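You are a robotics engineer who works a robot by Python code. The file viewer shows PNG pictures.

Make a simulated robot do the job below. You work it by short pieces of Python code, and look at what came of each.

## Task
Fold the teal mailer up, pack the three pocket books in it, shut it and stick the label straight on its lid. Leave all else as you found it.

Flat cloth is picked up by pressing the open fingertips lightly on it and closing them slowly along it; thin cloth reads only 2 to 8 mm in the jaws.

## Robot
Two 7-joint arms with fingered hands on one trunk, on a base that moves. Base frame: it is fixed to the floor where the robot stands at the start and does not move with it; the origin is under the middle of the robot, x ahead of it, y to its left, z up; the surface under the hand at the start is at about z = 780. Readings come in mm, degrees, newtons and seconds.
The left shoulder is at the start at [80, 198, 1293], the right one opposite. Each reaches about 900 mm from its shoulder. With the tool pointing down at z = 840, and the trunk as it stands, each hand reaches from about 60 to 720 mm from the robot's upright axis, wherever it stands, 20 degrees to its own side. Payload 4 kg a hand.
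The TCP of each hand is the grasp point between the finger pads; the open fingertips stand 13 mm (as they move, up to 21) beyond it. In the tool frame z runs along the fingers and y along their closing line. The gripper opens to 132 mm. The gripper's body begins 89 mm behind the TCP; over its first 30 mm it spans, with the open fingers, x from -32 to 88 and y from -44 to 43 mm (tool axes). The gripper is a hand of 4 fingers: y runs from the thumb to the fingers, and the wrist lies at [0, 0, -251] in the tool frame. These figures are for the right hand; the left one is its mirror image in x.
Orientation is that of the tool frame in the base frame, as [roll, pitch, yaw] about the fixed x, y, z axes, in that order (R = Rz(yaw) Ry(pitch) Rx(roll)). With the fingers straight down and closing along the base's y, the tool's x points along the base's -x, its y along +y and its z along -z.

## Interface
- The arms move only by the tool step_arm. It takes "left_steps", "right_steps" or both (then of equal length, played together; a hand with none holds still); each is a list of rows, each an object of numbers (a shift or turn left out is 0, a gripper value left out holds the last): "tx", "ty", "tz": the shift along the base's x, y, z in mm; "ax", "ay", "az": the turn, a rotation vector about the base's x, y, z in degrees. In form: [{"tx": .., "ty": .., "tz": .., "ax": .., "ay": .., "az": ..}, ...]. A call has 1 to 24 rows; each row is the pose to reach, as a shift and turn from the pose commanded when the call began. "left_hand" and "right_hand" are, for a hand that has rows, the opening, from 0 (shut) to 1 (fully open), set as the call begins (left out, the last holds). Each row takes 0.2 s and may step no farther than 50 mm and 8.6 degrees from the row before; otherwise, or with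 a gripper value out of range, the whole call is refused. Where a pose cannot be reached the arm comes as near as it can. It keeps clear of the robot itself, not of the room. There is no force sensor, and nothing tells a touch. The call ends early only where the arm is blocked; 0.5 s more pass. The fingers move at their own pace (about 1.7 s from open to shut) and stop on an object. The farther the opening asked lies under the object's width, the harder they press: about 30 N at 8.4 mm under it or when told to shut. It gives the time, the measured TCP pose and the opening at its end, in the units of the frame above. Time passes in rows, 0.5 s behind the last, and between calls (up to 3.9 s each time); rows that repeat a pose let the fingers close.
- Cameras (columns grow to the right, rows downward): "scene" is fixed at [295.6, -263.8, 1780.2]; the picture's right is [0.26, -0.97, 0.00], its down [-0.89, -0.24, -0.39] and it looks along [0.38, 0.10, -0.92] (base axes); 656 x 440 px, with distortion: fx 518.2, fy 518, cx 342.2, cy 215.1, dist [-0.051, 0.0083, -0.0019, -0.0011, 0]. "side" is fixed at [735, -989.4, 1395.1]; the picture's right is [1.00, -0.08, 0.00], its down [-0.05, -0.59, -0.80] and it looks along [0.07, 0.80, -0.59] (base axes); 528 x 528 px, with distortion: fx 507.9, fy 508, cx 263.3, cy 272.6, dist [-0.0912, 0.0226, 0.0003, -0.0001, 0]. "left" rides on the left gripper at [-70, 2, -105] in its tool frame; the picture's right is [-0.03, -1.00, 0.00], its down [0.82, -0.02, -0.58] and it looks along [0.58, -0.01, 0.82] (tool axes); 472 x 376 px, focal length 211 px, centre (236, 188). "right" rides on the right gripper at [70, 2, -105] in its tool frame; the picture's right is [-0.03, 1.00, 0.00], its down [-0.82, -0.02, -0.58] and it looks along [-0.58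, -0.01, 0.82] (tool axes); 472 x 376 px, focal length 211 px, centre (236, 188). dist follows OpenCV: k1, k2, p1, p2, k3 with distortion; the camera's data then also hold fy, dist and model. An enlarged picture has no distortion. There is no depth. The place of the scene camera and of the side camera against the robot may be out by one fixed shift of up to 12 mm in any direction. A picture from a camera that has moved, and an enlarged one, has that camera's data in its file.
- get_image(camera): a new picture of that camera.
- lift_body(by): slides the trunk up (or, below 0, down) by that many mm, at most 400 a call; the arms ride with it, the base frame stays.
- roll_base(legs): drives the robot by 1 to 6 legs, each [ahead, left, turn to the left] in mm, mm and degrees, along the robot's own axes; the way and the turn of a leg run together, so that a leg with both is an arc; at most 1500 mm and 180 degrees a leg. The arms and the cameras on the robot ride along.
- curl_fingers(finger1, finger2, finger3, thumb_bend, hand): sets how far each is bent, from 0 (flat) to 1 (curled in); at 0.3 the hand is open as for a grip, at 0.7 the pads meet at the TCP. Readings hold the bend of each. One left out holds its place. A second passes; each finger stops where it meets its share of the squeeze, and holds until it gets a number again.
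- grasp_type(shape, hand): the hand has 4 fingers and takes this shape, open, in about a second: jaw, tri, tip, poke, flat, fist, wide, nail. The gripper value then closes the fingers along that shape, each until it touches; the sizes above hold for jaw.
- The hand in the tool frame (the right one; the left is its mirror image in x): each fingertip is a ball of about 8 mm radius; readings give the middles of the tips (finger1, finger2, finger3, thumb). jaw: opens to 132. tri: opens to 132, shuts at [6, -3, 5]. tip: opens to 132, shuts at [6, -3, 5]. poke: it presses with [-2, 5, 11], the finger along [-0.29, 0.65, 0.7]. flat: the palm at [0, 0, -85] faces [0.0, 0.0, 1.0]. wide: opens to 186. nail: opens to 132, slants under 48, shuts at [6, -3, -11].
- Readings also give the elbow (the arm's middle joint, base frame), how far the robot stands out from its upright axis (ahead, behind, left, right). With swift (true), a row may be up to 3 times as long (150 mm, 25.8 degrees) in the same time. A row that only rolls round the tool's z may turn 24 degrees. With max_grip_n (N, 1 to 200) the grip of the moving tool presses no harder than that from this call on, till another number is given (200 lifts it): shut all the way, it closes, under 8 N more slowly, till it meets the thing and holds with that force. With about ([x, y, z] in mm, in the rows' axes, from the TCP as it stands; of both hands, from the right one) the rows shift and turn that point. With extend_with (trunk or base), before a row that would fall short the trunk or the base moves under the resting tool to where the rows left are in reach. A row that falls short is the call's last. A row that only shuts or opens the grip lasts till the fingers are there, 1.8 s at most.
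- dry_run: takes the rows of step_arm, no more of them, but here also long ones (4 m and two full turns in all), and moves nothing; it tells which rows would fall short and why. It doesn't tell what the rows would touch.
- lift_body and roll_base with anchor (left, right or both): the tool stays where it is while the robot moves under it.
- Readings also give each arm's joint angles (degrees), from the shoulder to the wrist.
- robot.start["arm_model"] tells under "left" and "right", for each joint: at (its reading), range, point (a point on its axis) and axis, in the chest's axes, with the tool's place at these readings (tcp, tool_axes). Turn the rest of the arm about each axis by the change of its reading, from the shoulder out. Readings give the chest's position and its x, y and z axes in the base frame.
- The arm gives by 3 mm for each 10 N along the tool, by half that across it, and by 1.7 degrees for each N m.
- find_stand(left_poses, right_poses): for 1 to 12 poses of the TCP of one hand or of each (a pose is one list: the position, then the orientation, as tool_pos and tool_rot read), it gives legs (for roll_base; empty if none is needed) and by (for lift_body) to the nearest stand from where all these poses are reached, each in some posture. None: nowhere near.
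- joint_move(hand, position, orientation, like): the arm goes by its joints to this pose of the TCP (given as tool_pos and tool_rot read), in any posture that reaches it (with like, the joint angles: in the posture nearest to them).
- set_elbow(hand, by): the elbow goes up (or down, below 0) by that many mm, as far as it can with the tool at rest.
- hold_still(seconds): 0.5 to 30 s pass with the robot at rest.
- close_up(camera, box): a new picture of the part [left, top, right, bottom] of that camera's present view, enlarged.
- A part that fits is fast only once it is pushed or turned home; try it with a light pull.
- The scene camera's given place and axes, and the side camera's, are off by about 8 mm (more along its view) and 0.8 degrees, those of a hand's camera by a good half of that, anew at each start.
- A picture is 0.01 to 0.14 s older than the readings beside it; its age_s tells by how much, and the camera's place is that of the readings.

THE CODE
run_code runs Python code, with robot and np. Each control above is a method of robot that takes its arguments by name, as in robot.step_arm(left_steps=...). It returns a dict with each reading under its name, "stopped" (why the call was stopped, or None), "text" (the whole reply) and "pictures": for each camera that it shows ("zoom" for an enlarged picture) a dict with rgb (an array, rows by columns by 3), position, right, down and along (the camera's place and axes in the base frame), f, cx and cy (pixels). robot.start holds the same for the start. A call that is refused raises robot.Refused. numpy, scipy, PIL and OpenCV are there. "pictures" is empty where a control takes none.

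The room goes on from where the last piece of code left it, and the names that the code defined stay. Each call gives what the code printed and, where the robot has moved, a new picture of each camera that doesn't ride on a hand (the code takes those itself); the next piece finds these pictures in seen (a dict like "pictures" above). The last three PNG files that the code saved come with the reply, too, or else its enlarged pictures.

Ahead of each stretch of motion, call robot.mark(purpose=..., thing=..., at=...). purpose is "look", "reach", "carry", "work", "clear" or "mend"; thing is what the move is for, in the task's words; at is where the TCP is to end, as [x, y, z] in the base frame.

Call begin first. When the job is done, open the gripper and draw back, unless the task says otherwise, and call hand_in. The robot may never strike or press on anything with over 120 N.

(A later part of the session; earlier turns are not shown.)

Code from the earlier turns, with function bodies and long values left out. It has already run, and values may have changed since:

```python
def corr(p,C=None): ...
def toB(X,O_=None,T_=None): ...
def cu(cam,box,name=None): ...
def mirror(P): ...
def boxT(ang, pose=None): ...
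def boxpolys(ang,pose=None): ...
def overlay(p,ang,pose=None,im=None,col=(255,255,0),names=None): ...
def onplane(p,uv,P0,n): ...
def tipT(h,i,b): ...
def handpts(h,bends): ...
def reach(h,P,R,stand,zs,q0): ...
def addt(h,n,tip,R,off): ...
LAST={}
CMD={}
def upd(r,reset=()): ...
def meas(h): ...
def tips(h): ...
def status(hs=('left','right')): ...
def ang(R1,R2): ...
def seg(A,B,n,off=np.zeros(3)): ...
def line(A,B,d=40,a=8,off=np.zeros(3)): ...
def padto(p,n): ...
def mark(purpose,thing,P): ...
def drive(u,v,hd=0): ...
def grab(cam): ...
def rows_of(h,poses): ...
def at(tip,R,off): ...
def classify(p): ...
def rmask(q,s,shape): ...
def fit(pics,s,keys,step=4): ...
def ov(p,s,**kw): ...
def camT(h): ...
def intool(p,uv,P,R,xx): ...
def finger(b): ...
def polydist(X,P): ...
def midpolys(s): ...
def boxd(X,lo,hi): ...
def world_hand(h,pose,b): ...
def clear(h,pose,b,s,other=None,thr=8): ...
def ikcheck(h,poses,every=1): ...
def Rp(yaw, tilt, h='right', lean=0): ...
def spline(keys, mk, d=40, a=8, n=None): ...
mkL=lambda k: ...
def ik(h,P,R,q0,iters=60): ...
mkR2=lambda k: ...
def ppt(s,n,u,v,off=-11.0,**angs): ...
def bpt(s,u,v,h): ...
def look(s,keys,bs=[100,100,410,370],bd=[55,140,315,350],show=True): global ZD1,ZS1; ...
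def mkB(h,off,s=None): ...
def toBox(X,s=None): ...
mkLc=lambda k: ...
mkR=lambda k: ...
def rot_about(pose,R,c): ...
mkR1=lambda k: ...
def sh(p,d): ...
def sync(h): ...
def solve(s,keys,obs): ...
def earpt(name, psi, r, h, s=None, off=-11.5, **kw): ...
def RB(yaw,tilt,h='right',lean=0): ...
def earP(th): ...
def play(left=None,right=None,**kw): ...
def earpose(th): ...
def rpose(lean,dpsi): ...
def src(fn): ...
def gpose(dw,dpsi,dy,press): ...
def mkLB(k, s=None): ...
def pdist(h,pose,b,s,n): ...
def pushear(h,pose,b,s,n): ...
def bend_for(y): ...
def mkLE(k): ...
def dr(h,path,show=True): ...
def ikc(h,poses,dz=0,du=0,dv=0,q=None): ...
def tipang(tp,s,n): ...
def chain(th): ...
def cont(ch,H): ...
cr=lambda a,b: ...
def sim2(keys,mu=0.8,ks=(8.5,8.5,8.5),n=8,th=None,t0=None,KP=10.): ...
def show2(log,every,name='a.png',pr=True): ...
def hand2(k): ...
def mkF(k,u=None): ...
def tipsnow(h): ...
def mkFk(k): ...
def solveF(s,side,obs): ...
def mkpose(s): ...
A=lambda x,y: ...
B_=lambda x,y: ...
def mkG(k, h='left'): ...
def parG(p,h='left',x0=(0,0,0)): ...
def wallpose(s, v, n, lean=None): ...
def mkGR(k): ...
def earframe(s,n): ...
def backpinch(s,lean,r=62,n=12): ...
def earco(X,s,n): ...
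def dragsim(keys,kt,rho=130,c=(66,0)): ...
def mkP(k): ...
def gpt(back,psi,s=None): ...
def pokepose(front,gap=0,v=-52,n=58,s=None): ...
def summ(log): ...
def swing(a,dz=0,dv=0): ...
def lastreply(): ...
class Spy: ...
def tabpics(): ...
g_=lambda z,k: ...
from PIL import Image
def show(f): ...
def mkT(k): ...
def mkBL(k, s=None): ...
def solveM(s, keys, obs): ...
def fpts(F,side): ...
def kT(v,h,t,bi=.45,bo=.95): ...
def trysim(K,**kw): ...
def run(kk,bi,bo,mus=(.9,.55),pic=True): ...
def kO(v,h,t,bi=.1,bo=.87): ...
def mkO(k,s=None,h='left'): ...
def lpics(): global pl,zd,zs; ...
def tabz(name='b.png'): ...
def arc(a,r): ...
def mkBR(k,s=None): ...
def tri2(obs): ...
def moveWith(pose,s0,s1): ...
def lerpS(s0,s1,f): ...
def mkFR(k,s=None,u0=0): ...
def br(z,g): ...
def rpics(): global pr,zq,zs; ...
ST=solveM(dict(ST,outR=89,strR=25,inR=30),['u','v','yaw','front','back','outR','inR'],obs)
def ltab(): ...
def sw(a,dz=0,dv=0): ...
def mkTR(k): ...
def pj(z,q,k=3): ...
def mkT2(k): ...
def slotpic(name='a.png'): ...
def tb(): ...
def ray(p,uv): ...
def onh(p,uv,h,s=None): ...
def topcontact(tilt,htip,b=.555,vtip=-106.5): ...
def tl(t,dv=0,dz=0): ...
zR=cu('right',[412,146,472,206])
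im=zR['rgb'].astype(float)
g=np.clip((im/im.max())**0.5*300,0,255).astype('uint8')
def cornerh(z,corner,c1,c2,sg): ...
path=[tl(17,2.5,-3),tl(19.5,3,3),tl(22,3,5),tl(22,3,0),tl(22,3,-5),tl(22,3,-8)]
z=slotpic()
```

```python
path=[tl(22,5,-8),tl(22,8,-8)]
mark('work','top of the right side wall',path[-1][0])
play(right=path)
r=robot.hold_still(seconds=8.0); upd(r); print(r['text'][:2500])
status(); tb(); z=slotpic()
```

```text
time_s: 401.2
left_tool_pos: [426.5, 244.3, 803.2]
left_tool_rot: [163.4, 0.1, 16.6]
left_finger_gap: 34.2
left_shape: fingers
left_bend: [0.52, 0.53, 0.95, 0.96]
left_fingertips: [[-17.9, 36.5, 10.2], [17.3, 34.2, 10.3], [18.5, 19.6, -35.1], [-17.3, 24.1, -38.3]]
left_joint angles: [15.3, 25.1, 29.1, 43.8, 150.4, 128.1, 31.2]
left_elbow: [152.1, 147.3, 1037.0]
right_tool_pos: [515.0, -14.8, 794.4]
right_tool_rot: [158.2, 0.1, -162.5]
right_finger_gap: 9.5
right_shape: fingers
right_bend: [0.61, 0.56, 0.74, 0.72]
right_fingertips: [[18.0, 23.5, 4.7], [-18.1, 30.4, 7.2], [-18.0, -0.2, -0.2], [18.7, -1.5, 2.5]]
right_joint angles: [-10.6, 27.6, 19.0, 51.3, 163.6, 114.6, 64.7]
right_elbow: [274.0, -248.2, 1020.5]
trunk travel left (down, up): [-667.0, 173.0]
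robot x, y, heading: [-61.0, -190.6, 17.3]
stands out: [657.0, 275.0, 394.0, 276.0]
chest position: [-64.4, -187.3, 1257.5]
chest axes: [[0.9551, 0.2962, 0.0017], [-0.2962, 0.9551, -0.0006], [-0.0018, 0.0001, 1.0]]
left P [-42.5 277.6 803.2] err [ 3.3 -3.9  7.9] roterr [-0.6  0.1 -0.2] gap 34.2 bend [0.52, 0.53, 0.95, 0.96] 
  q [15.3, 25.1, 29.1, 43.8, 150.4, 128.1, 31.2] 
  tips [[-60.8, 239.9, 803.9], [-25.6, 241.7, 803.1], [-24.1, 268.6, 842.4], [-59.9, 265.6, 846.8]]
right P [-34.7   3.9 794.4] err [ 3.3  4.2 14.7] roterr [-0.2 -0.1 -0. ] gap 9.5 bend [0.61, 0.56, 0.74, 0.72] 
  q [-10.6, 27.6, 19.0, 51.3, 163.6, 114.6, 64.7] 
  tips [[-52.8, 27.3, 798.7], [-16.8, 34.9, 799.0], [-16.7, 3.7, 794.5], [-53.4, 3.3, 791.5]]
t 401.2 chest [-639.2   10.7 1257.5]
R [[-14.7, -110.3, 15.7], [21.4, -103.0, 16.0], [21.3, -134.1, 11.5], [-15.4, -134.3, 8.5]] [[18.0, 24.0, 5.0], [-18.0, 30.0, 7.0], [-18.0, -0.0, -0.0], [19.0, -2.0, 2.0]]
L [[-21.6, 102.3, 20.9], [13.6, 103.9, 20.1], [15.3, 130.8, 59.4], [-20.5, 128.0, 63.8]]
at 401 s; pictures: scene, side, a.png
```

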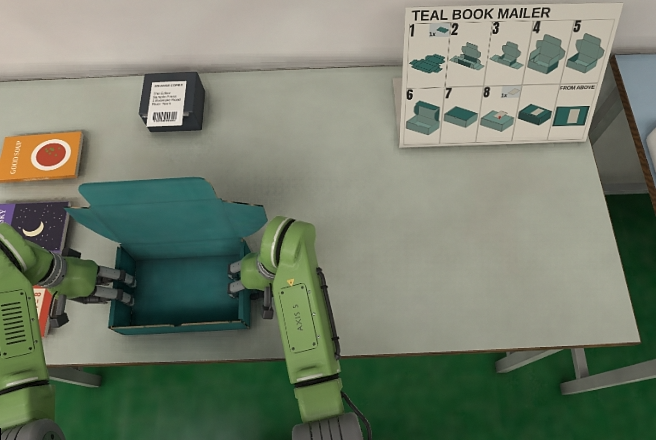

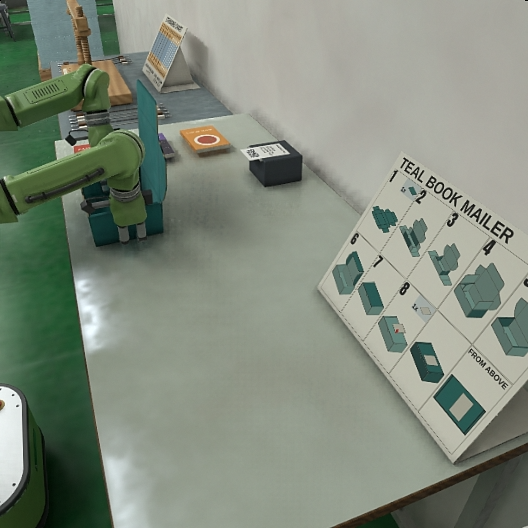

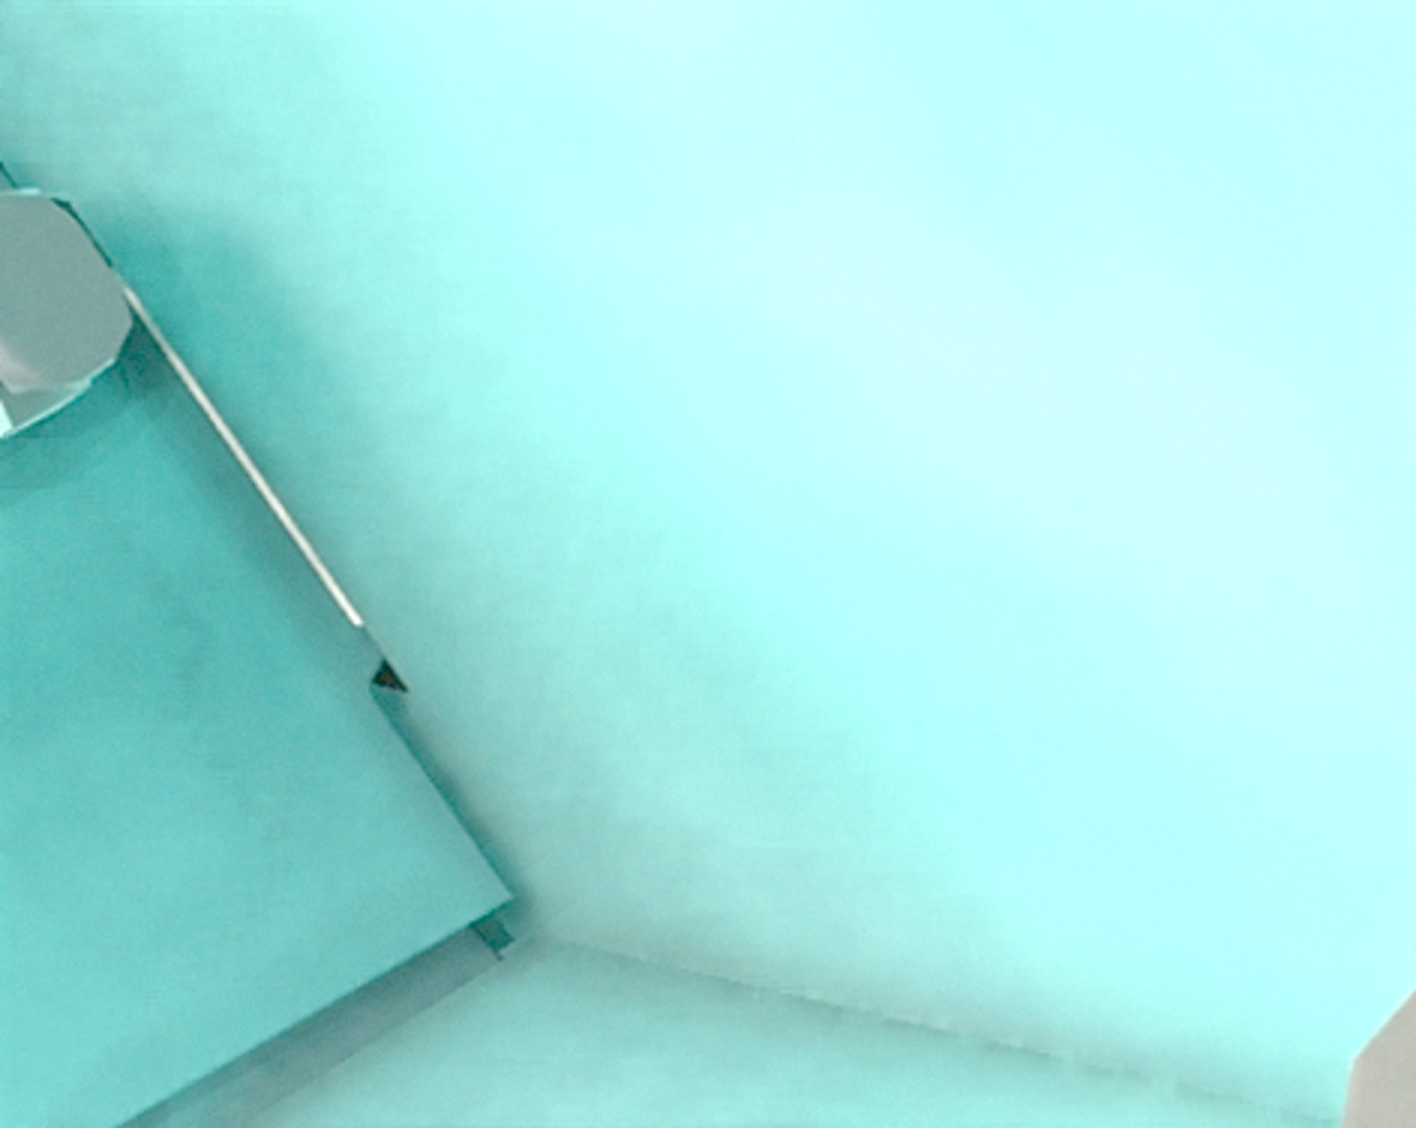

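```python
path=[tl(22,9,-1),tl(22,10.5,6.5)]
mark('clear','right side wall of the mailer',path[-1][0])
play(right=path)
upd(robot.curl_fingers(finger1=.5,finger2=.5,hand='right'))
status(); tb(); z=slotpic()
```

```text
left P [-41.9 278.7 804.4] err [ 4.  -2.8  9.1] roterr [-0.7 -0.1 -0.3] gap 34.2 bend [0.52, 0.53, 0.95, 0.96] 
  q [15.6, 24.6, 29.6, 44.2, 150.5, 128.6, 30.5] 
  tips [[-60.3, 242.3, 805.1], [-25.0, 242.8, 804.4], [-23.5, 269.8, 843.7], [-59.4, 266.9, 848.0]]
right P [-38.3   0.7 796.1] err [-0.3 -1.5  1.9] roterr [ 0.2  0.6 -0. ] gap 26.1 bend [0.5, 0.52, 0.74, 0.75] 
  q [-10.3, 26.6, 20.0, 52.1, 163.1, 116.5, 63.9] 
  tips [[-56.3, 41.6, 807.3], [-20.0, 37.6, 803.5], [-20.3, 0.5, 796.0], [-56.3, 1.5, 797.2]]
t 403.3 chest [-636.5    8.5 1259.3]
R [[-18.1, -96.0, 24.3], [18.1, -100.2, 20.5], [17.7, -137.3, 13.0], [-18.3, -136.1, 14.2]] [[18.0, 42.0, 5.0], [-18.0, 37.0, 7.0], [-18.0, -0.0, -0.0], [18.0, 1.0, -0.0]]
L [[-21.1, 104.7, 22.1], [14.2, 105.0, 21.4], [15.9, 132.0, 60.7], [-20.0, 129.3, 65.0]]
at 403 s; pictures: scene, side, a.png
```

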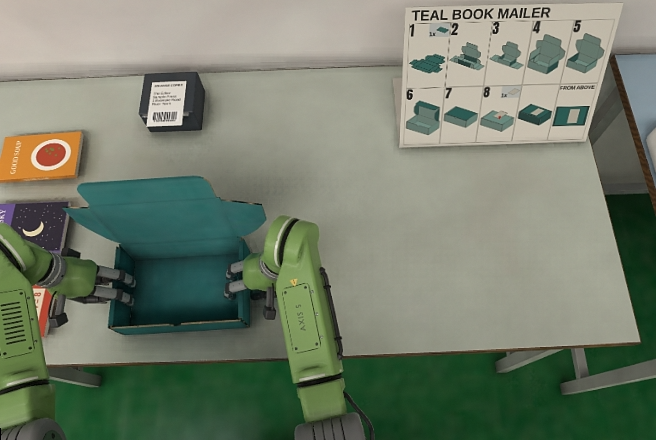

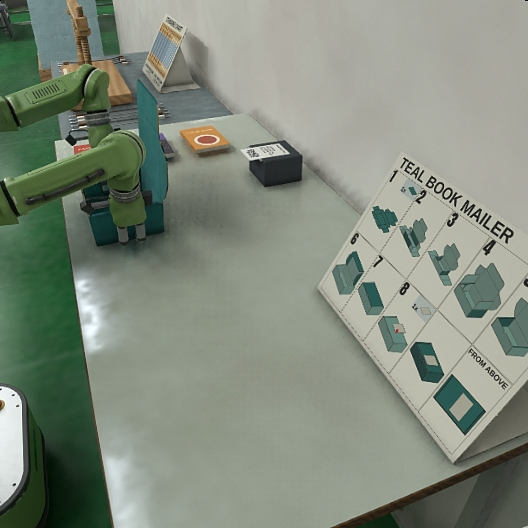

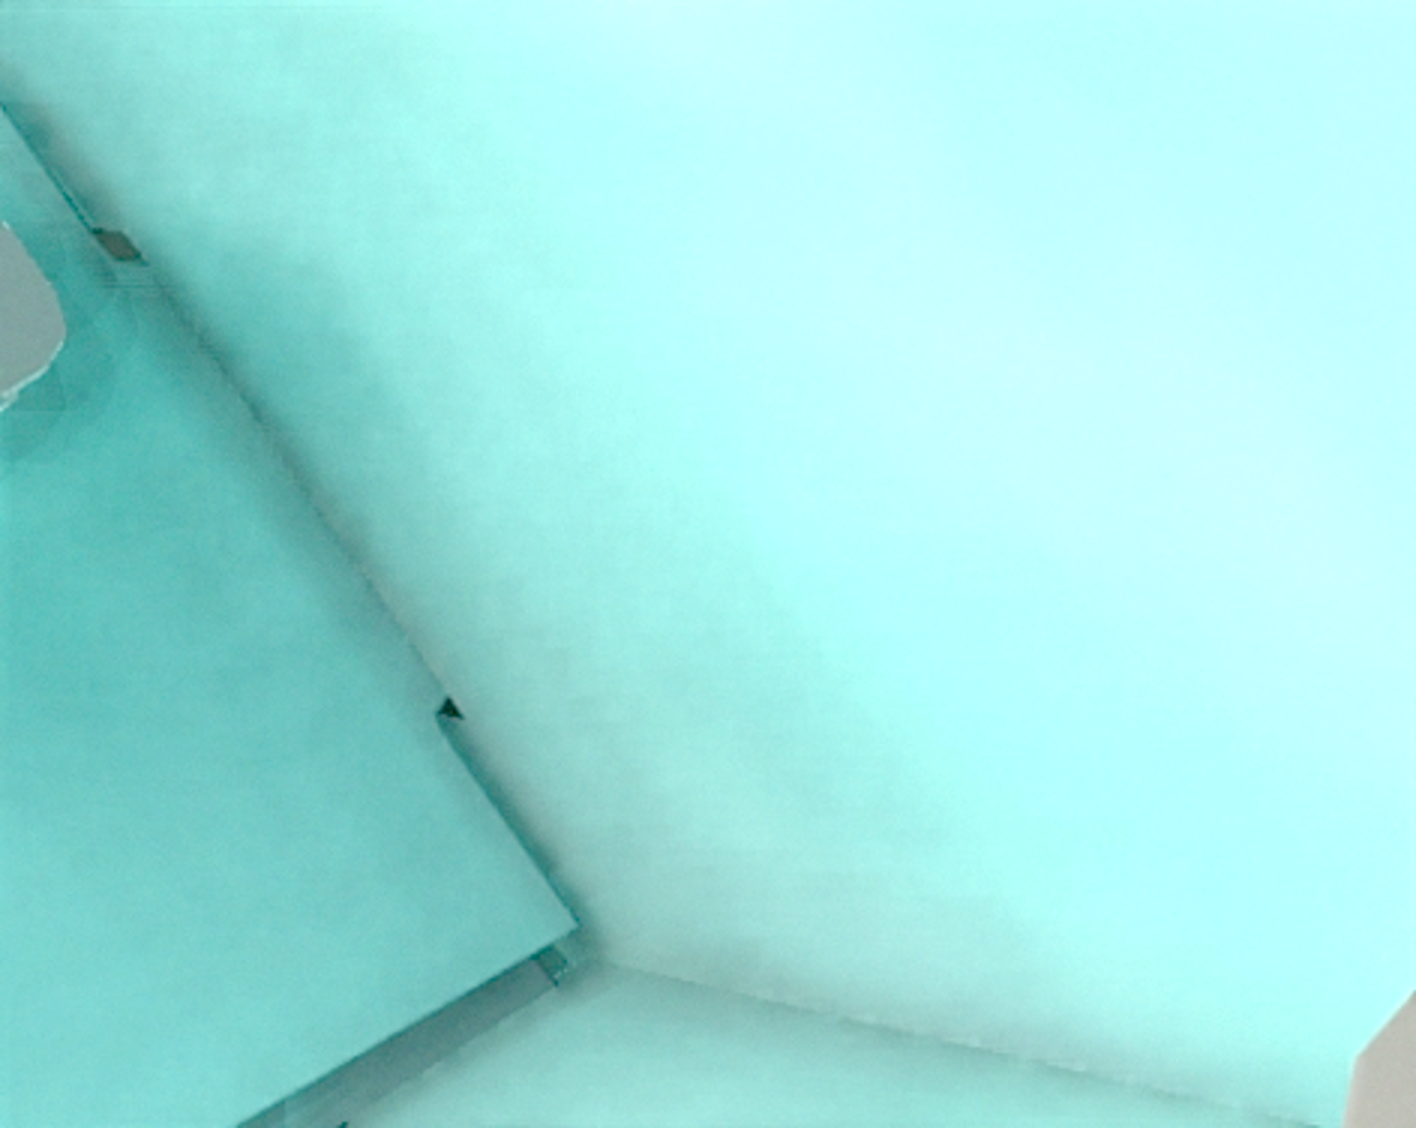

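```python
print('right',cornerh(z,(580,925),(620,965),(1310,1128),-1))
print('left',cornerh(zR,(1075,685),(0,1012),(1050,742),1))
s1=cu('scene',[0,60,330,380]); br(s1,1.5).resize((1312,880)).save('a.png'); print(s1['rgb'].shape)
s2=cu('side',[20,60,320,360]); br(s2,1.4).resize((1056,1056)).save('b.png')
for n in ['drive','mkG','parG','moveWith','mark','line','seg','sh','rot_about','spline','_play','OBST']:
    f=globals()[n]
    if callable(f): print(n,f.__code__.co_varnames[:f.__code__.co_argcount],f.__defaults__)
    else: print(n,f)
show(drive); show(mkG); show(ikc); show(clear)
```

```text
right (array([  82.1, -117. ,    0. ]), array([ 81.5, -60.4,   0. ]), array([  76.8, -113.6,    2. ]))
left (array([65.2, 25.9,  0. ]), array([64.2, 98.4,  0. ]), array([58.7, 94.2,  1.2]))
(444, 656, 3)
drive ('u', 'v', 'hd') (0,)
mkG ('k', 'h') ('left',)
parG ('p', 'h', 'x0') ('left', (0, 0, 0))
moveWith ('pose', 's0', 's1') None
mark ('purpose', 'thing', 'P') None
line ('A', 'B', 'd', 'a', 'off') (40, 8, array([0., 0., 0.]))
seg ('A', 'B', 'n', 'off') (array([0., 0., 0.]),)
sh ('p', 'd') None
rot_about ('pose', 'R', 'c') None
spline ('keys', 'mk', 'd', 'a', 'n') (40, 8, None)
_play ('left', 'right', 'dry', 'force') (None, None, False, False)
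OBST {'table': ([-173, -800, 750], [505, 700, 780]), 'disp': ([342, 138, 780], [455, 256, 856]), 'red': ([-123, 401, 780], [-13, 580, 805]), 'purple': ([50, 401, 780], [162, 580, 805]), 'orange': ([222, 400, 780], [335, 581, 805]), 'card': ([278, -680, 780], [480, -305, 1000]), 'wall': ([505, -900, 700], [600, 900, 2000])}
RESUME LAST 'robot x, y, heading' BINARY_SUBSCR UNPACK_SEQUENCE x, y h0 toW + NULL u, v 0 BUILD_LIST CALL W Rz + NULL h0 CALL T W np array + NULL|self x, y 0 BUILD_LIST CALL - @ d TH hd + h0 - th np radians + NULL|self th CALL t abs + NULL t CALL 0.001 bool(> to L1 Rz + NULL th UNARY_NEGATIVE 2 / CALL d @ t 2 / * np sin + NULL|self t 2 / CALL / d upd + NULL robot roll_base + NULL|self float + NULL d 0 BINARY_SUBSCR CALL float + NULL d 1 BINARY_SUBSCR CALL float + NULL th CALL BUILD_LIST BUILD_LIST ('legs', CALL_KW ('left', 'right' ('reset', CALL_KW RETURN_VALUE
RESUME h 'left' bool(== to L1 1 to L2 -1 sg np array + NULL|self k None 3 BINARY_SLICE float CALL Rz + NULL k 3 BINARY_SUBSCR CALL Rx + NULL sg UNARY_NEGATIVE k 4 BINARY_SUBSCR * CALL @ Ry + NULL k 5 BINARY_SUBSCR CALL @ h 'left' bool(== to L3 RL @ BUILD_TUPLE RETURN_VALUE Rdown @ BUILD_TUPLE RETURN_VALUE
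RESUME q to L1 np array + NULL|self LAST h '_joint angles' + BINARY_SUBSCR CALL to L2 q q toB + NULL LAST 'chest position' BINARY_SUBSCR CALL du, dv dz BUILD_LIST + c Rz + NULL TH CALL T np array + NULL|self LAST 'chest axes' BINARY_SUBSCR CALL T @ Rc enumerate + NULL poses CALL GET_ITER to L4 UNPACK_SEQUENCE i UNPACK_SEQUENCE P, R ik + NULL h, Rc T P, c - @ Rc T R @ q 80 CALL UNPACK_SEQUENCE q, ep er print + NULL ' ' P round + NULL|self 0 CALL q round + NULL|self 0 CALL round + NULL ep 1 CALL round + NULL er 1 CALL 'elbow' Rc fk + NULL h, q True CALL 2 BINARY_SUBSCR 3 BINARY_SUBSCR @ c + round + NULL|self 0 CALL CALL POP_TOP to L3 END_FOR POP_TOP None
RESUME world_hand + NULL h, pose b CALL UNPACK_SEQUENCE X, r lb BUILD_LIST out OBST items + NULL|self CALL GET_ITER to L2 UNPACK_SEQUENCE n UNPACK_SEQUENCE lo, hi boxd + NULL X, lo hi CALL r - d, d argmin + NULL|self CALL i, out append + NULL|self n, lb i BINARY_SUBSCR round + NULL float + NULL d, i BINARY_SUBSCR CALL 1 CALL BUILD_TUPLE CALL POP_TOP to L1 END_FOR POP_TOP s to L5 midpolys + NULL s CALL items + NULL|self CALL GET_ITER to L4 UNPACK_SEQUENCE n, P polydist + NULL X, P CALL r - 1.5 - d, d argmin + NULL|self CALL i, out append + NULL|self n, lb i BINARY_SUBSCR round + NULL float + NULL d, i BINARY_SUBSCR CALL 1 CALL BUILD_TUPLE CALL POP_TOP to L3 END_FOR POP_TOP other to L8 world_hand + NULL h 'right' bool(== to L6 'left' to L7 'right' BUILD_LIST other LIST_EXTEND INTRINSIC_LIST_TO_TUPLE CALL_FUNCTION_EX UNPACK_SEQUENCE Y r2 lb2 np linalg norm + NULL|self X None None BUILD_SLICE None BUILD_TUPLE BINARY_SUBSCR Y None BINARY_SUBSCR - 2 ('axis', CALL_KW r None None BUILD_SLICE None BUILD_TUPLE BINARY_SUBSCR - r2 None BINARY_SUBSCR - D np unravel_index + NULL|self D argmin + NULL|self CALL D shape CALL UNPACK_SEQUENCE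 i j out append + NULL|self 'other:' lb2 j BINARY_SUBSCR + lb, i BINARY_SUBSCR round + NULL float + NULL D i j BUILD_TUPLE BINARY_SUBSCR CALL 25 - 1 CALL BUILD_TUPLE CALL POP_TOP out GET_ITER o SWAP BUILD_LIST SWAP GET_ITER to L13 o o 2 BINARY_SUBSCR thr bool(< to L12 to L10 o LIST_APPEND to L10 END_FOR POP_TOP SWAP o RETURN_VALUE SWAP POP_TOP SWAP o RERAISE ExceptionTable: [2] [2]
at 403 s; pictures: a.png, b.png
```

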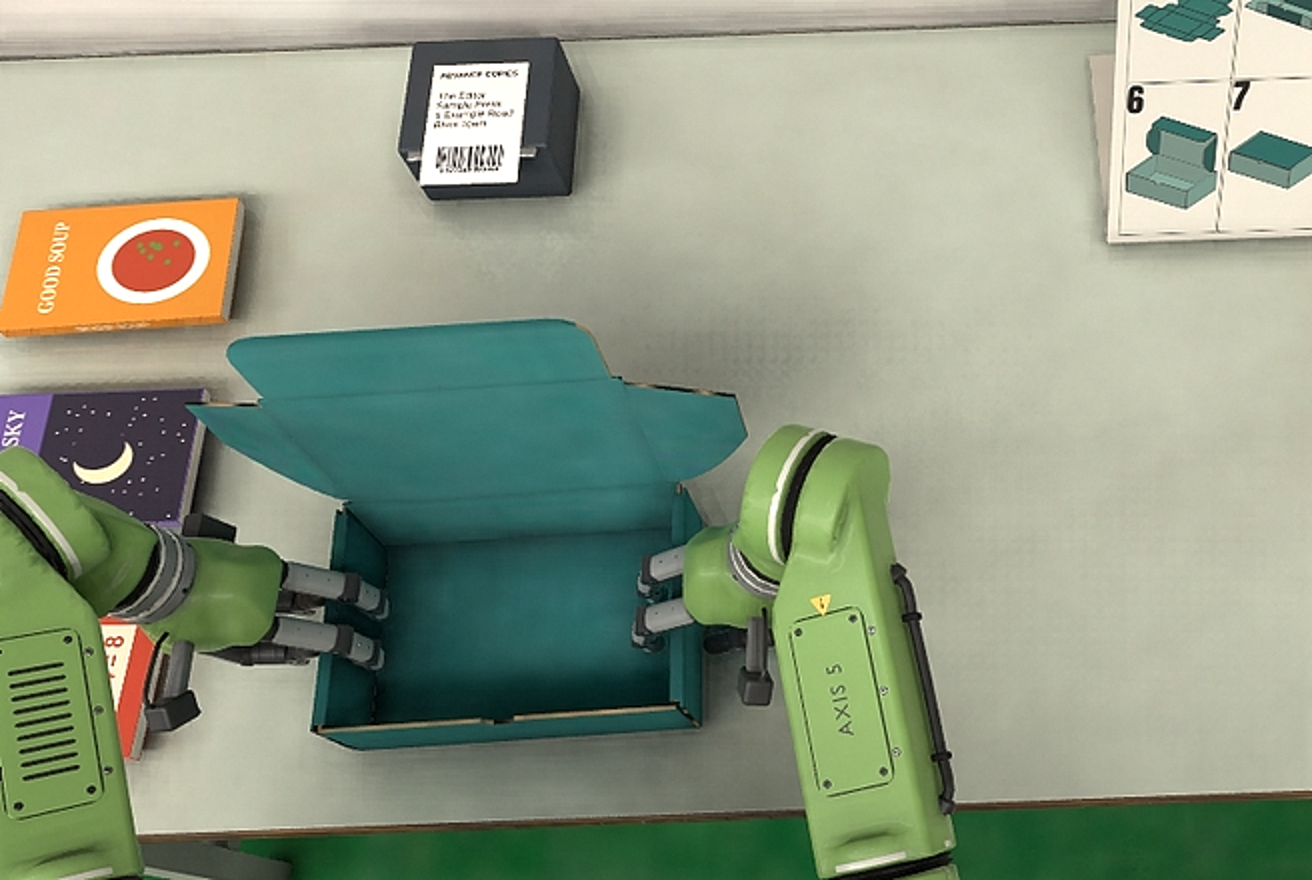

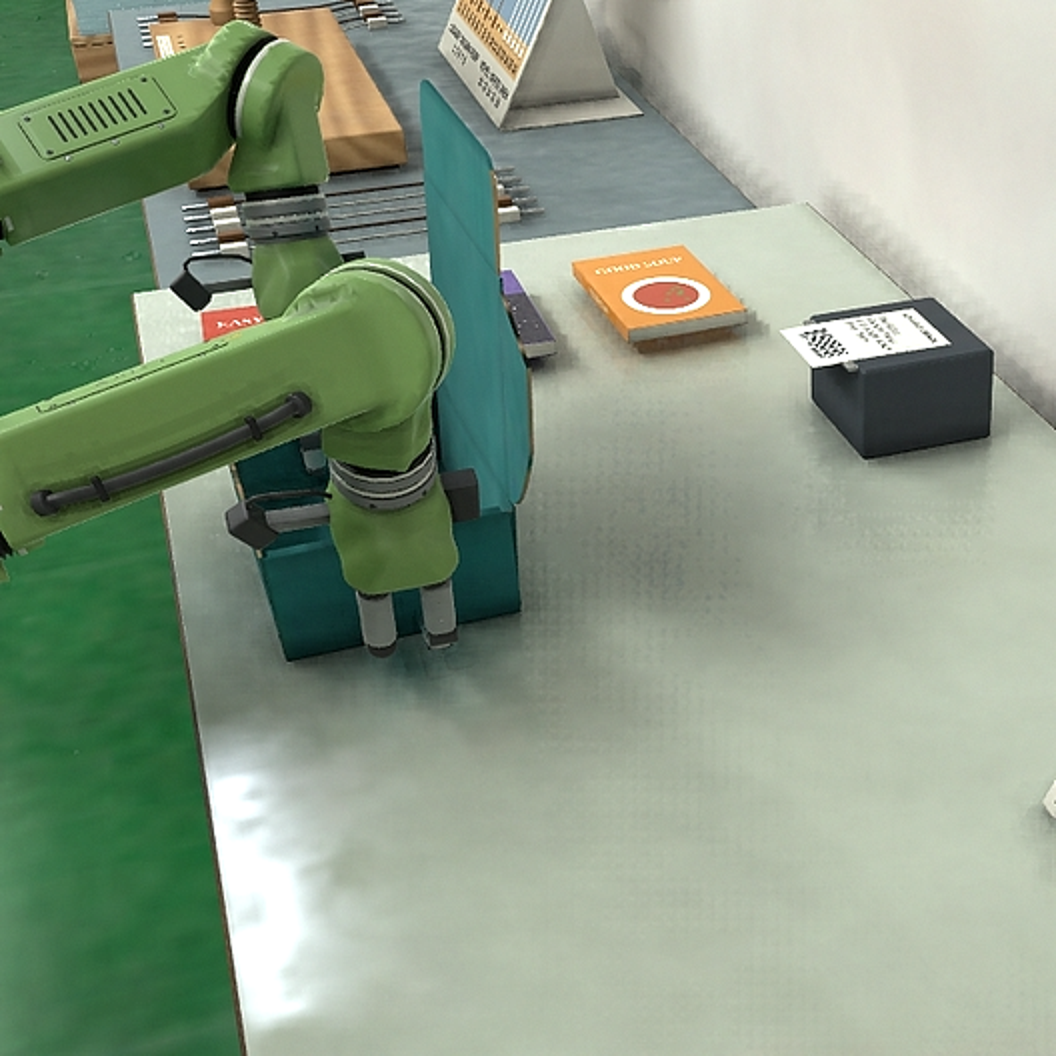

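```python
for b in (.3,.33,.36,.4): print(b,finger(b).round(1).tolist())
print({k:(v['range'] if isinstance(v,dict) and 'range' in v else None) for k,v in enumerate(robot.start['arm_model']['left']['joints'])} if 'joints' in robot.start['arm_model']['left'] else robot.start['arm_model']['left'].keys())
c=toB(LAST['chest position']); print(c)
G=lambda u,v,z,yaw=-90: mkG((u,v,z,yaw,0,0),'left')
print('now'); ikc('left',[G(-60,300,890,-30),G(-100,325,925)])
for (cu_,cv_,dz) in [(-415,230,0),(-415,230,-60),(-415,270,0),(-415,270,-60)]:
    print(cu_,cv_,dz)
    ikc('left',[G(106,490,900),G(106,490,806),G(280,490,806),G(280,490,860),G(-45,430,890),G(-68,490,806),G(-39,138,890),G(-39,138,800)],dz=dz,du=cu_-c[0],dv=cv_-c[1])
```

```text
0.3 [[24.0, -88.0], [58.9, -49.0], [71.7, -16.4], [74.0, 5.0]]
0.33 [[24.0, -88.0], [58.7, -48.9], [69.1, -16.2], [69.0, 5.0]]
0.36 [[24.0, -88.0], [58.5, -48.8], [66.5, -16.0], [64.1, 5.0]]
0.4 [[24.0, -88.0], [58.2, -48.8], [63.0, -15.7], [57.5, 5.0]]
dict_keys(['at', 'range', 'point', 'axis', 'slides', 'tcp', 'tool_axes'])
[-636.55    8.49 1259.3 ]
now
  [-60. 300. 890.] [ 11.  11.  67.  28. 130. 134.  -0.] 0.0 0.0 elbow [-358.  244. 1093.]
  [-100.  325.  925.] [ 15.   1.  80.  30. 123. 144. -71.] 0.0 0.0 elbow [-389.  250. 1102.]
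-415 230 0
  [106. 490. 900.] [  8.  -8.  80.  38. 123. 144. -65.] 0.0 0.0 elbow [-189.  448. 1077.]
  [106. 490. 806.] [  8.  -6.  62.  47. 134. 128. -54.] 0.0 0.0 elbow [-197.  447. 1027.]
  [280. 490. 806.] [  6.  72. -12.  19. 152.  93. -34.] 2.1 0.5 elbow [ -15.  460. 1154.]
  [280. 490. 860.] [  6.  63.  -3.  33. 142. 114. -44.] 0.0 0.0 elbow [ -25.  459. 1129.]
  [-45. 430. 890.] [  0. -50.  87.  79. 112. 158. -69.] 0.0 0.0 elbow [-335.  428. 1038.]
  [-68. 490. 806.] [ 13. -44.  65.  88. 127. 139. -67.] 0.0 0.0 elbow [-361.  422.  994.]
  [-39. 138. 890.] [-44. -17.  82.  47. 121. 147. -15.] 0.0 0.0 elbow [-251.  345. 1060.]
  [-39. 138. 800.] [-44. -15.  66.  52. 134. 129.  -2.] 0.0 0.0 elbow [-258.  351. 1019.]
-415 230 -60
  [106. 490. 900.] [  8.  -5.  88.  33. 112. 157. -76.] 0.0 0.0 elbow [-181.  449. 1049.]
  [106. 490. 806.] [  8.  -8.  76.  40. 129. 137. -60.] 0.0 0.0 elbow [-193.  448. 1002.]
  [280. 490. 806.] [  6.  62.  -2.  34. 141. 116. -45.] 0.0 0.0 elbow [ -26.  459. 1069.]
  [280. 490. 860.] [  6.  60.   6.  36. 134. 129. -52.] 0.0 0.0 elbow [ -24.  459. 1080.]
  [-45. 430. 890.] [  0. -56.  95.  83. 106. 164. -75.] 12.0 3.9 elbow [-340.  428.  998.]
  [-68. 490. 806.] [ 13. -51.  80.  85. 117. 152. -76.] 0.0 0.0 elbow [-354.  424.  965.]
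  [-39. 138. 890.] [-44. -15.  91.  42. 108. 162. -28.] 0.0 0.0 elbow [-245.  338. 1032.]
  [-39. 138. 800.] [-44. -17.  78.  48. 126. 140.  -9.] 0.0 0.0 elbow [-254.  348.  988.]
-415 270 0
  [106. 490. 900.] [  3.  -9.  81.  39. 123. 144. -60.] 0.0 0.0 elbow [-191.  475. 1075.]
  [106. 490. 806.] [  3.  -7.  63.  47. 134. 128. -49.] 0.0 0.0 elbow [-199.  475. 1027.]
  [280. 490. 806.] [  2.  72. -12.  19. 152.  94. -30.] 0.8 0.2 elbow [ -14.  479. 1153.]
  [280. 490. 860.] [  2.  61.  -2.  35. 141. 116. -41.] 0.0 0.0 elbow [ -27.  479. 1123.]
  [-45. 430. 890.] [ -7. -49.  87.  79. 112. 158. -61.] 0.0 0.0 elbow [-332.  467. 1038.]
  [-68. 490. 806.] [  5. -45.  63.  90. 126. 140. -59.] 0.0 0.0 elbow [-367.  465.  993.]
  [-39. 138. 890.] [-48.  -9.  79.  39. 125. 142.  -7.] 0.0 0.0 elbow [-239.  360. 1071.]
  [-39. 138. 800.] [-48.  -6.  60.  49. 134. 128.   2.] 0.0 0.0 elbow [-244.  365. 1022.]
-415 270 -60
  [106. 490. 900.] [  3.  -6.  89.  34. 111. 158. -72.] 0.0 0.0 elbow [-183.  475. 1047.]
  [106. 490. 806.] [  3.  -9.  76.  41. 128. 137. -55.] 0.0 0.0 elbow [-196.  475. 1000.]
  [280. 490. 806.] [  2.  61.  -1.  36. 140. 118. -42.] 0.0 0.0 elbow [ -27.  479. 1063.]
  [280. 490. 860.] [  2.  58.   9.  36. 134. 129. -49.] 0.0 0.0 elbow [ -25.  479. 1078.]
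  [-45. 430. 890.] [ -7. -55.  95.  82. 106. 164. -67.] 12.1 3.9 elbow [-338.  468.  998.]
  [-68. 490. 806.] [  5. -52.  80.  87. 117. 152. -68.] 0.0 0.0 elbow [-360.  466.  965.]
  [-39. 138. 890.] [-48.  -6.  87.  35. 113. 156. -19.] 0.0 0.0 elbow [-234.  354. 1042.]
  [-39. 138. 800.] [-48.  -9.  75.  41. 129. 136.  -3.] 0.0 0.0 elbow [-242.  363.  998.]
at 403 s; pictures: none, as the robot has not moved
```

```python
print(robot.start['arm_model']['left']['range'])
G=lambda u,v,z,yaw=0: mkG((u,v,z,yaw,0,0),'left')
print('now'); ikc('left',[G(-60,300,890),G(-100,380,900)])
for (cu_,cv_,dz) in [(-415,230,-30),(-415,200,-30),(-405,230,-15)]:
    print(cu_,cv_,dz)
    ikc('left',[G(106,490,880),G(106,490,793),G(280,490,793),G(280,490,850),G(-25,440,875),G(-68,490,793),G(-68,490,840),G(-25,138,875),G(-25,138,783)],dz=dz,du=cu_-c[0],dv=cv_-c[1])
sA=cu('scene',[0,115,110,189]); br(sA,1.3).resize((1312,880)).save('a.png')
sB=cu('side',[170,115,240,185]); br(sB,1.3).resize((1056,1056)).save('b.png')
```

```text
[[-107.0, 107.0], [-66.0, 124.0], [-26.0, 95.0], [2.0, 147.0], [-164.0, 164.0], [-164.0, 164.0], [-172.0, 172.0]]
now
  [-60. 300. 890.] [ 11.  11.  67.  28. 130. 134.  30.] 0.0 0.0 elbow [-358.  244. 1093.]
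  [-100.  380.  900.] [ 21.   5.  73.  28. 128. 137.  18.] 0.0 0.0 elbow [-382.  273. 1095.]
-415 230 -30
  [106. 490. 880.] [  8.  -7.  82.  38. 122. 146.  24.] 0.0 0.0 elbow [-188.  448. 1052.]
  [106. 490. 793.] [  8.  -8.  68.  43. 133. 130.  35.] 0.0 0.0 elbow [-196.  447. 1010.]
  [280. 490. 793.] [  6.  70.  -9.  22. 150.  99.  54.] 0.0 0.0 elbow [ -16.  460. 1120.]
  [280. 490. 850.] [  6.  62.  -1.  36. 139. 120.  43.] 0.0 0.0 elbow [ -26.  459. 1099.]
  [-25. 440. 875.] [  2. -45.  90.  73. 108. 162.  16.] 0.0 0.0 elbow [-312.  429. 1018.]
  [-68. 490. 793.] [ 13. -47.  70.  87. 124. 142.  21.] 0.0 0.0 elbow [-359.  422.  974.]
  [-68. 490. 840.] [ 13. -52.  81.  85. 116. 153.  13.] 0.0 0.0 elbow [-353.  424.  997.]
  [-25. 138. 875.] [-43. -14.  83.  44. 119. 149.  72.] 0.0 0.0 elbow [-241.  339. 1041.]
  [-25. 138. 783.] [-43. -13.  68.  48. 133. 130.  86.] 0.0 0.0 elbow [-248.  346.  999.]
-415 200 -30
  [106. 490. 880.] [ 12.  -6.  81.  36. 122. 145.  21.] 0.0 0.0 elbow [-185.  429. 1054.]
  [106. 490. 793.] [ 12.  -6.  67.  42. 134. 129.  32.] 0.0 0.0 elbow [-193.  427. 1011.]
  [280. 490. 793.] [  9.  73. -12.  19. 151.  96.  53.] 1.4 0.4 elbow [ -14.  446. 1132.]
  [280. 490. 850.] [  9.  64.  -2.  34. 141. 117.  42.] 0.0 0.0 elbow [ -24.  444. 1108.]
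  [-25. 440. 875.] [  8. -45.  90.  72. 108. 161.  10.] 0.0 0.0 elbow [-310.  401. 1018.]
  [-68. 490. 793.] [ 19. -46.  71.  84. 125. 142.  16.] 0.0 0.0 elbow [-351.  392.  976.]
  [-68. 490. 840.] [ 19. -50.  82.  82. 116. 152.   7.] 0.0 0.0 elbow [-345.  395.  998.]
  [-25. 138. 875.] [-40. -19.  85.  49. 117. 152.  66.] 0.0 0.0 elbow [-250.  326. 1034.]
  [-25. 138. 783.] [-40. -19.  70.  52. 132. 131.  82.] 0.0 0.0 elbow [-259.  333.  995.]
-405 230 -15
  [106. 490. 880.] [  8. -11.  81.  41. 123. 144.  25.] 0.0 0.0 elbow [-189.  447. 1056.]
  [106. 490. 793.] [  8.  -9.  65.  47. 134. 129.  36.] 0.0 0.0 elbow [-197.  446. 1013.]
  [280. 490. 793.] [  6.  61.  -5.  29. 147. 104.  52.] 0.0 0.0 elbow [ -20.  459. 1102.]
  [280. 490. 850.] [  6.  57.   1.  40. 138. 121.  42.] 0.0 0.0 elbow [ -26.  458. 1094.]
  [-25. 440. 875.] [  2. -47.  87.  77. 112. 157.  20.] 0.0 0.0 elbow [-314.  428. 1024.]
  [-68. 490. 793.] [ 14. -46.  63.  91. 126. 141.  22.] 0.0 0.0 elbow [-360.  420.  978.]
  [-68. 490. 840.] [ 14. -52.  77.  89. 119. 150.  15.] 0.0 0.0 elbow [-354.  421. 1004.]
  [-25. 138. 875.] [-44. -16.  82.  46. 121. 146.  75.] 0.0 0.0 elbow [-239.  344. 1046.]
  [-25. 138. 783.] [-44. -14.  65.  52. 134. 129.  88.] 0.0 0.0 elbow [-245.  350. 1003.]
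at 403 s; pictures: a.png, b.png
```

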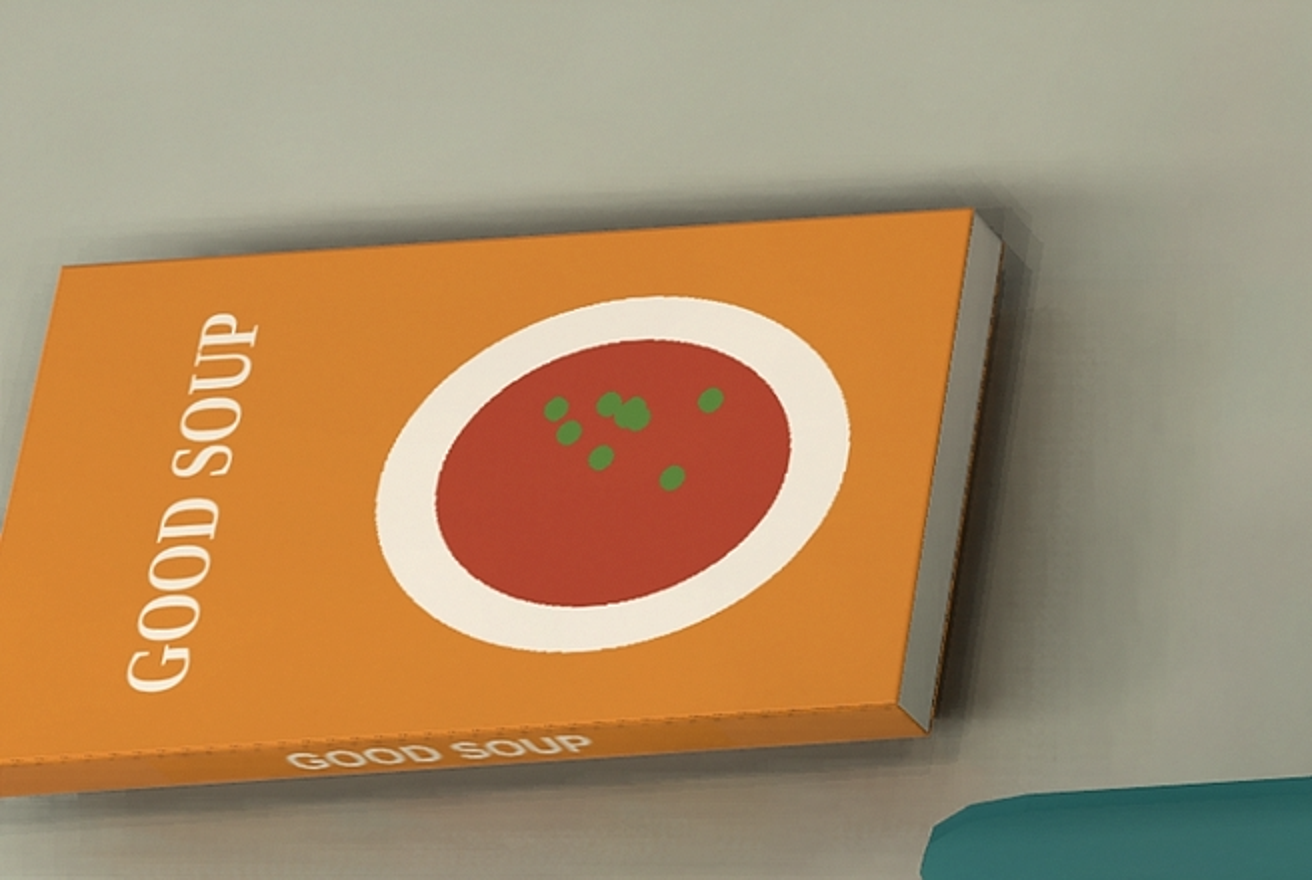

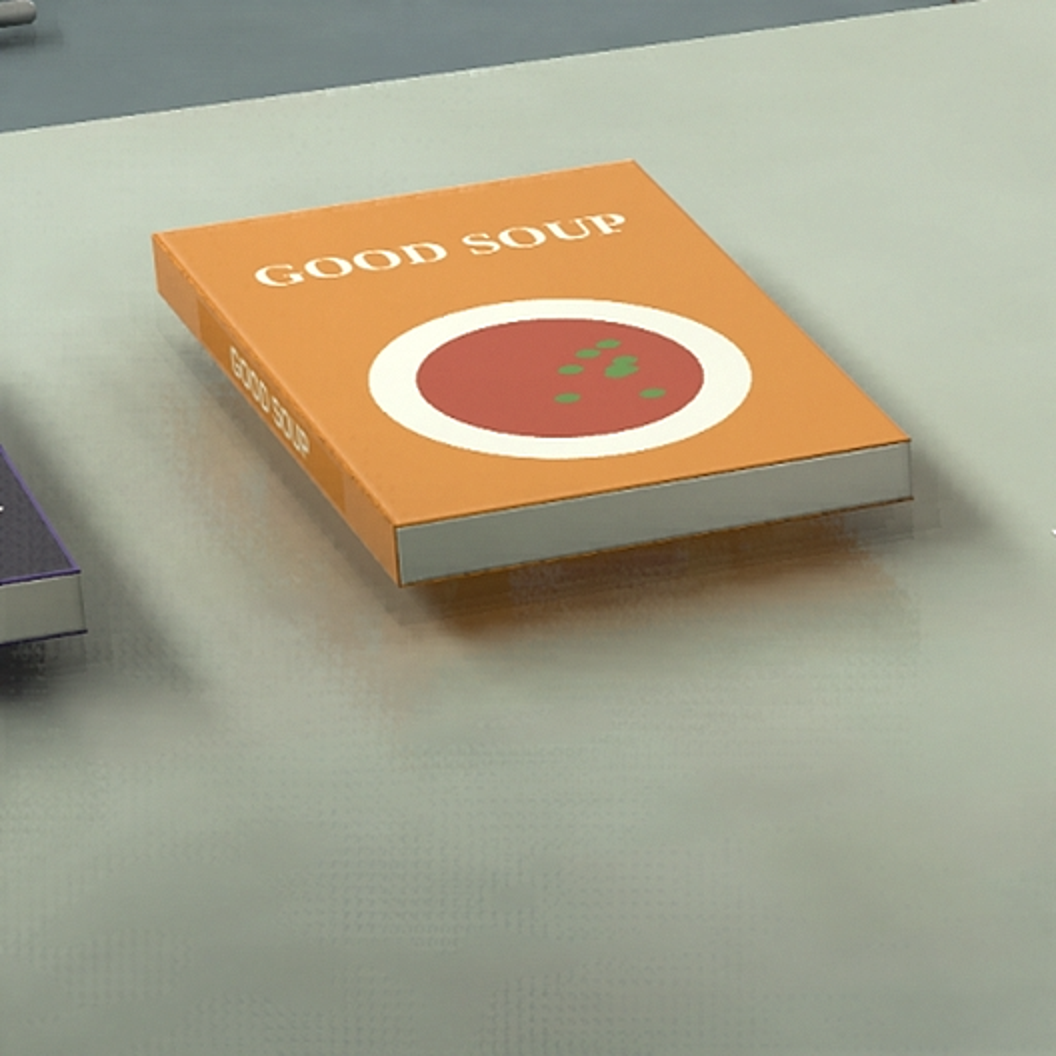

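```python
print(sA['rgb'].shape,sB['rgb'].shape)
kA=np.array([sA['rgb'].shape[1]/1312,sA['rgb'].shape[0]/880]); kB=np.array([sB['rgb'].shape[1]/1056,sB['rgb'].shape[0]/1056])
pts={}
for nm,a,b in [('near-front top',(898,704),(398,527)),('near-back top',(974,209),(910,439)),('far-back top',(63,267),(634,160)),('near-front bot',(930,734),(401,587)),('near-back bot',(1003,241),(912,499))]:
    X,res=tri2([(sA,np.array(a)*kA),(sB,np.array(b)*kB)]); pts[nm]=X; print(nm,X.round(1),res)
print(np.linalg.norm(pts['near-back top']-pts['far-back top']),np.linalg.norm(pts['near-back top']-pts['near-front top']))
def onz(p,uv,z):
    O,D=ray(corr(p),uv); return O+D*(z-O[2])/D[2]
print(onz(sB,np.array((152,235))*kB,pts['far-back top'][2]))
```

```text
(444, 656, 3) (528, 528, 3)
near-front top [225.1 400.4 804.9] [-0.  -1.  -0.8  0.6]
near-back top [334.7 404.2 805.5] [ 0.  -0.5 -0.4  0.3]
far-back top [328.9 580.  805. ] [ 0.  -0.7 -0.7  0.5]
near-front bot [224.9 400.4 792.4] [-0.  -0.2 -0.2  0.1]
near-back bot [335.1 404.7 792.6] [-0.   0.5  0.4 -0.3]
175.95355986878633 109.64932859061759
[218.63 575.75 805.04]
at 403 s; pictures: none, as the robot has not moved
```

```python
GR=lambda u,v,z,yaw=0,t=0,l=0: mkG((u,v,z,yaw,t,l),'right')
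PL,RLm=meas('left'); PR,RRm=meas('right')
print(parG(CMD['left'],'left'),parG(CMD['right'],'right'))
kR=[(-38,1.5,800,0.3,22,0),(-38,1,835,0.3,21,0),(-42,-3,880,0.3,17,0),(-90,-70,900,0,8,0),(-190,-220,885,0,0,0),(-300,-360,860,0,0,0)]
pR=spline(kR,mkGR,45,8)
print(len(pR)); dr('right',pR); ikc('right',[pR[len(pR)//2],pR[-1]])
for p in pR[:6]: print(p[0].round(0),clear('right',p,[.5,.5,.75,.75],ST,thr=4))
kL=[(-41.5,281,812,0.3,16,0),(-41.5,282,845,0.3,15,0),(-48,285,880,0,12,0),(-80,302,890,0,5,0),(-120,322,885,0,0,0)]
pL=spline(kL,mkG,35,8); print(len(pL)); dr('left',pL)
for p in pL[:6]: print(p[0].round(0),clear('left',p,[.44,.44,.95,.95],ST,thr=4))
```

```text
(np.float64(-45.830682403840534), np.float64(281.48472585062115), np.float64(795.3072700049873), np.float64(-0.4000000000185513), np.float64(16.000000000705075), np.float64(-1.6665288018937602e-11)) (np.float64(-38.00623602566922), np.float64(2.202051824182618), np.float64(794.1674613468463), np.float64(0.3000000016747044), np.float64(22.000000198747113), np.float64(-1.2607459702954071e-09))
12
13 every row is in reach
  [-167. -187.  889.] [  0. -24.  83.  54. 119. 150.  28.] 0.0 0.0 elbow [-461. -189. 1052.]
  [-300. -360.  860.] [ 34. -44.  81.  76. 119. 148.  -4.] 0.0 0.0 elbow [-546. -197. 1026.]
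[-38.   1. 844.] [('feR', 'tip3', 2.0), ('beR', 'tip2', 1.2)]
[-45.  -7. 885.] []
[-70. -41. 897.] []
[-95. -77. 900.] []
[-119. -114.  898.] []
[-143. -151.  894.] []
5
6 every row is in reach
[-42. 282. 842.] [('outL', 'tip2', 2.9), ('strL', 'tip2', 2.6)]
[-45. 284. 873.] []
[-66. 295. 888.] []
[-93. 309. 890.] []
[-120.  322.  885.] []
at 403 s; pictures: scene, side
```

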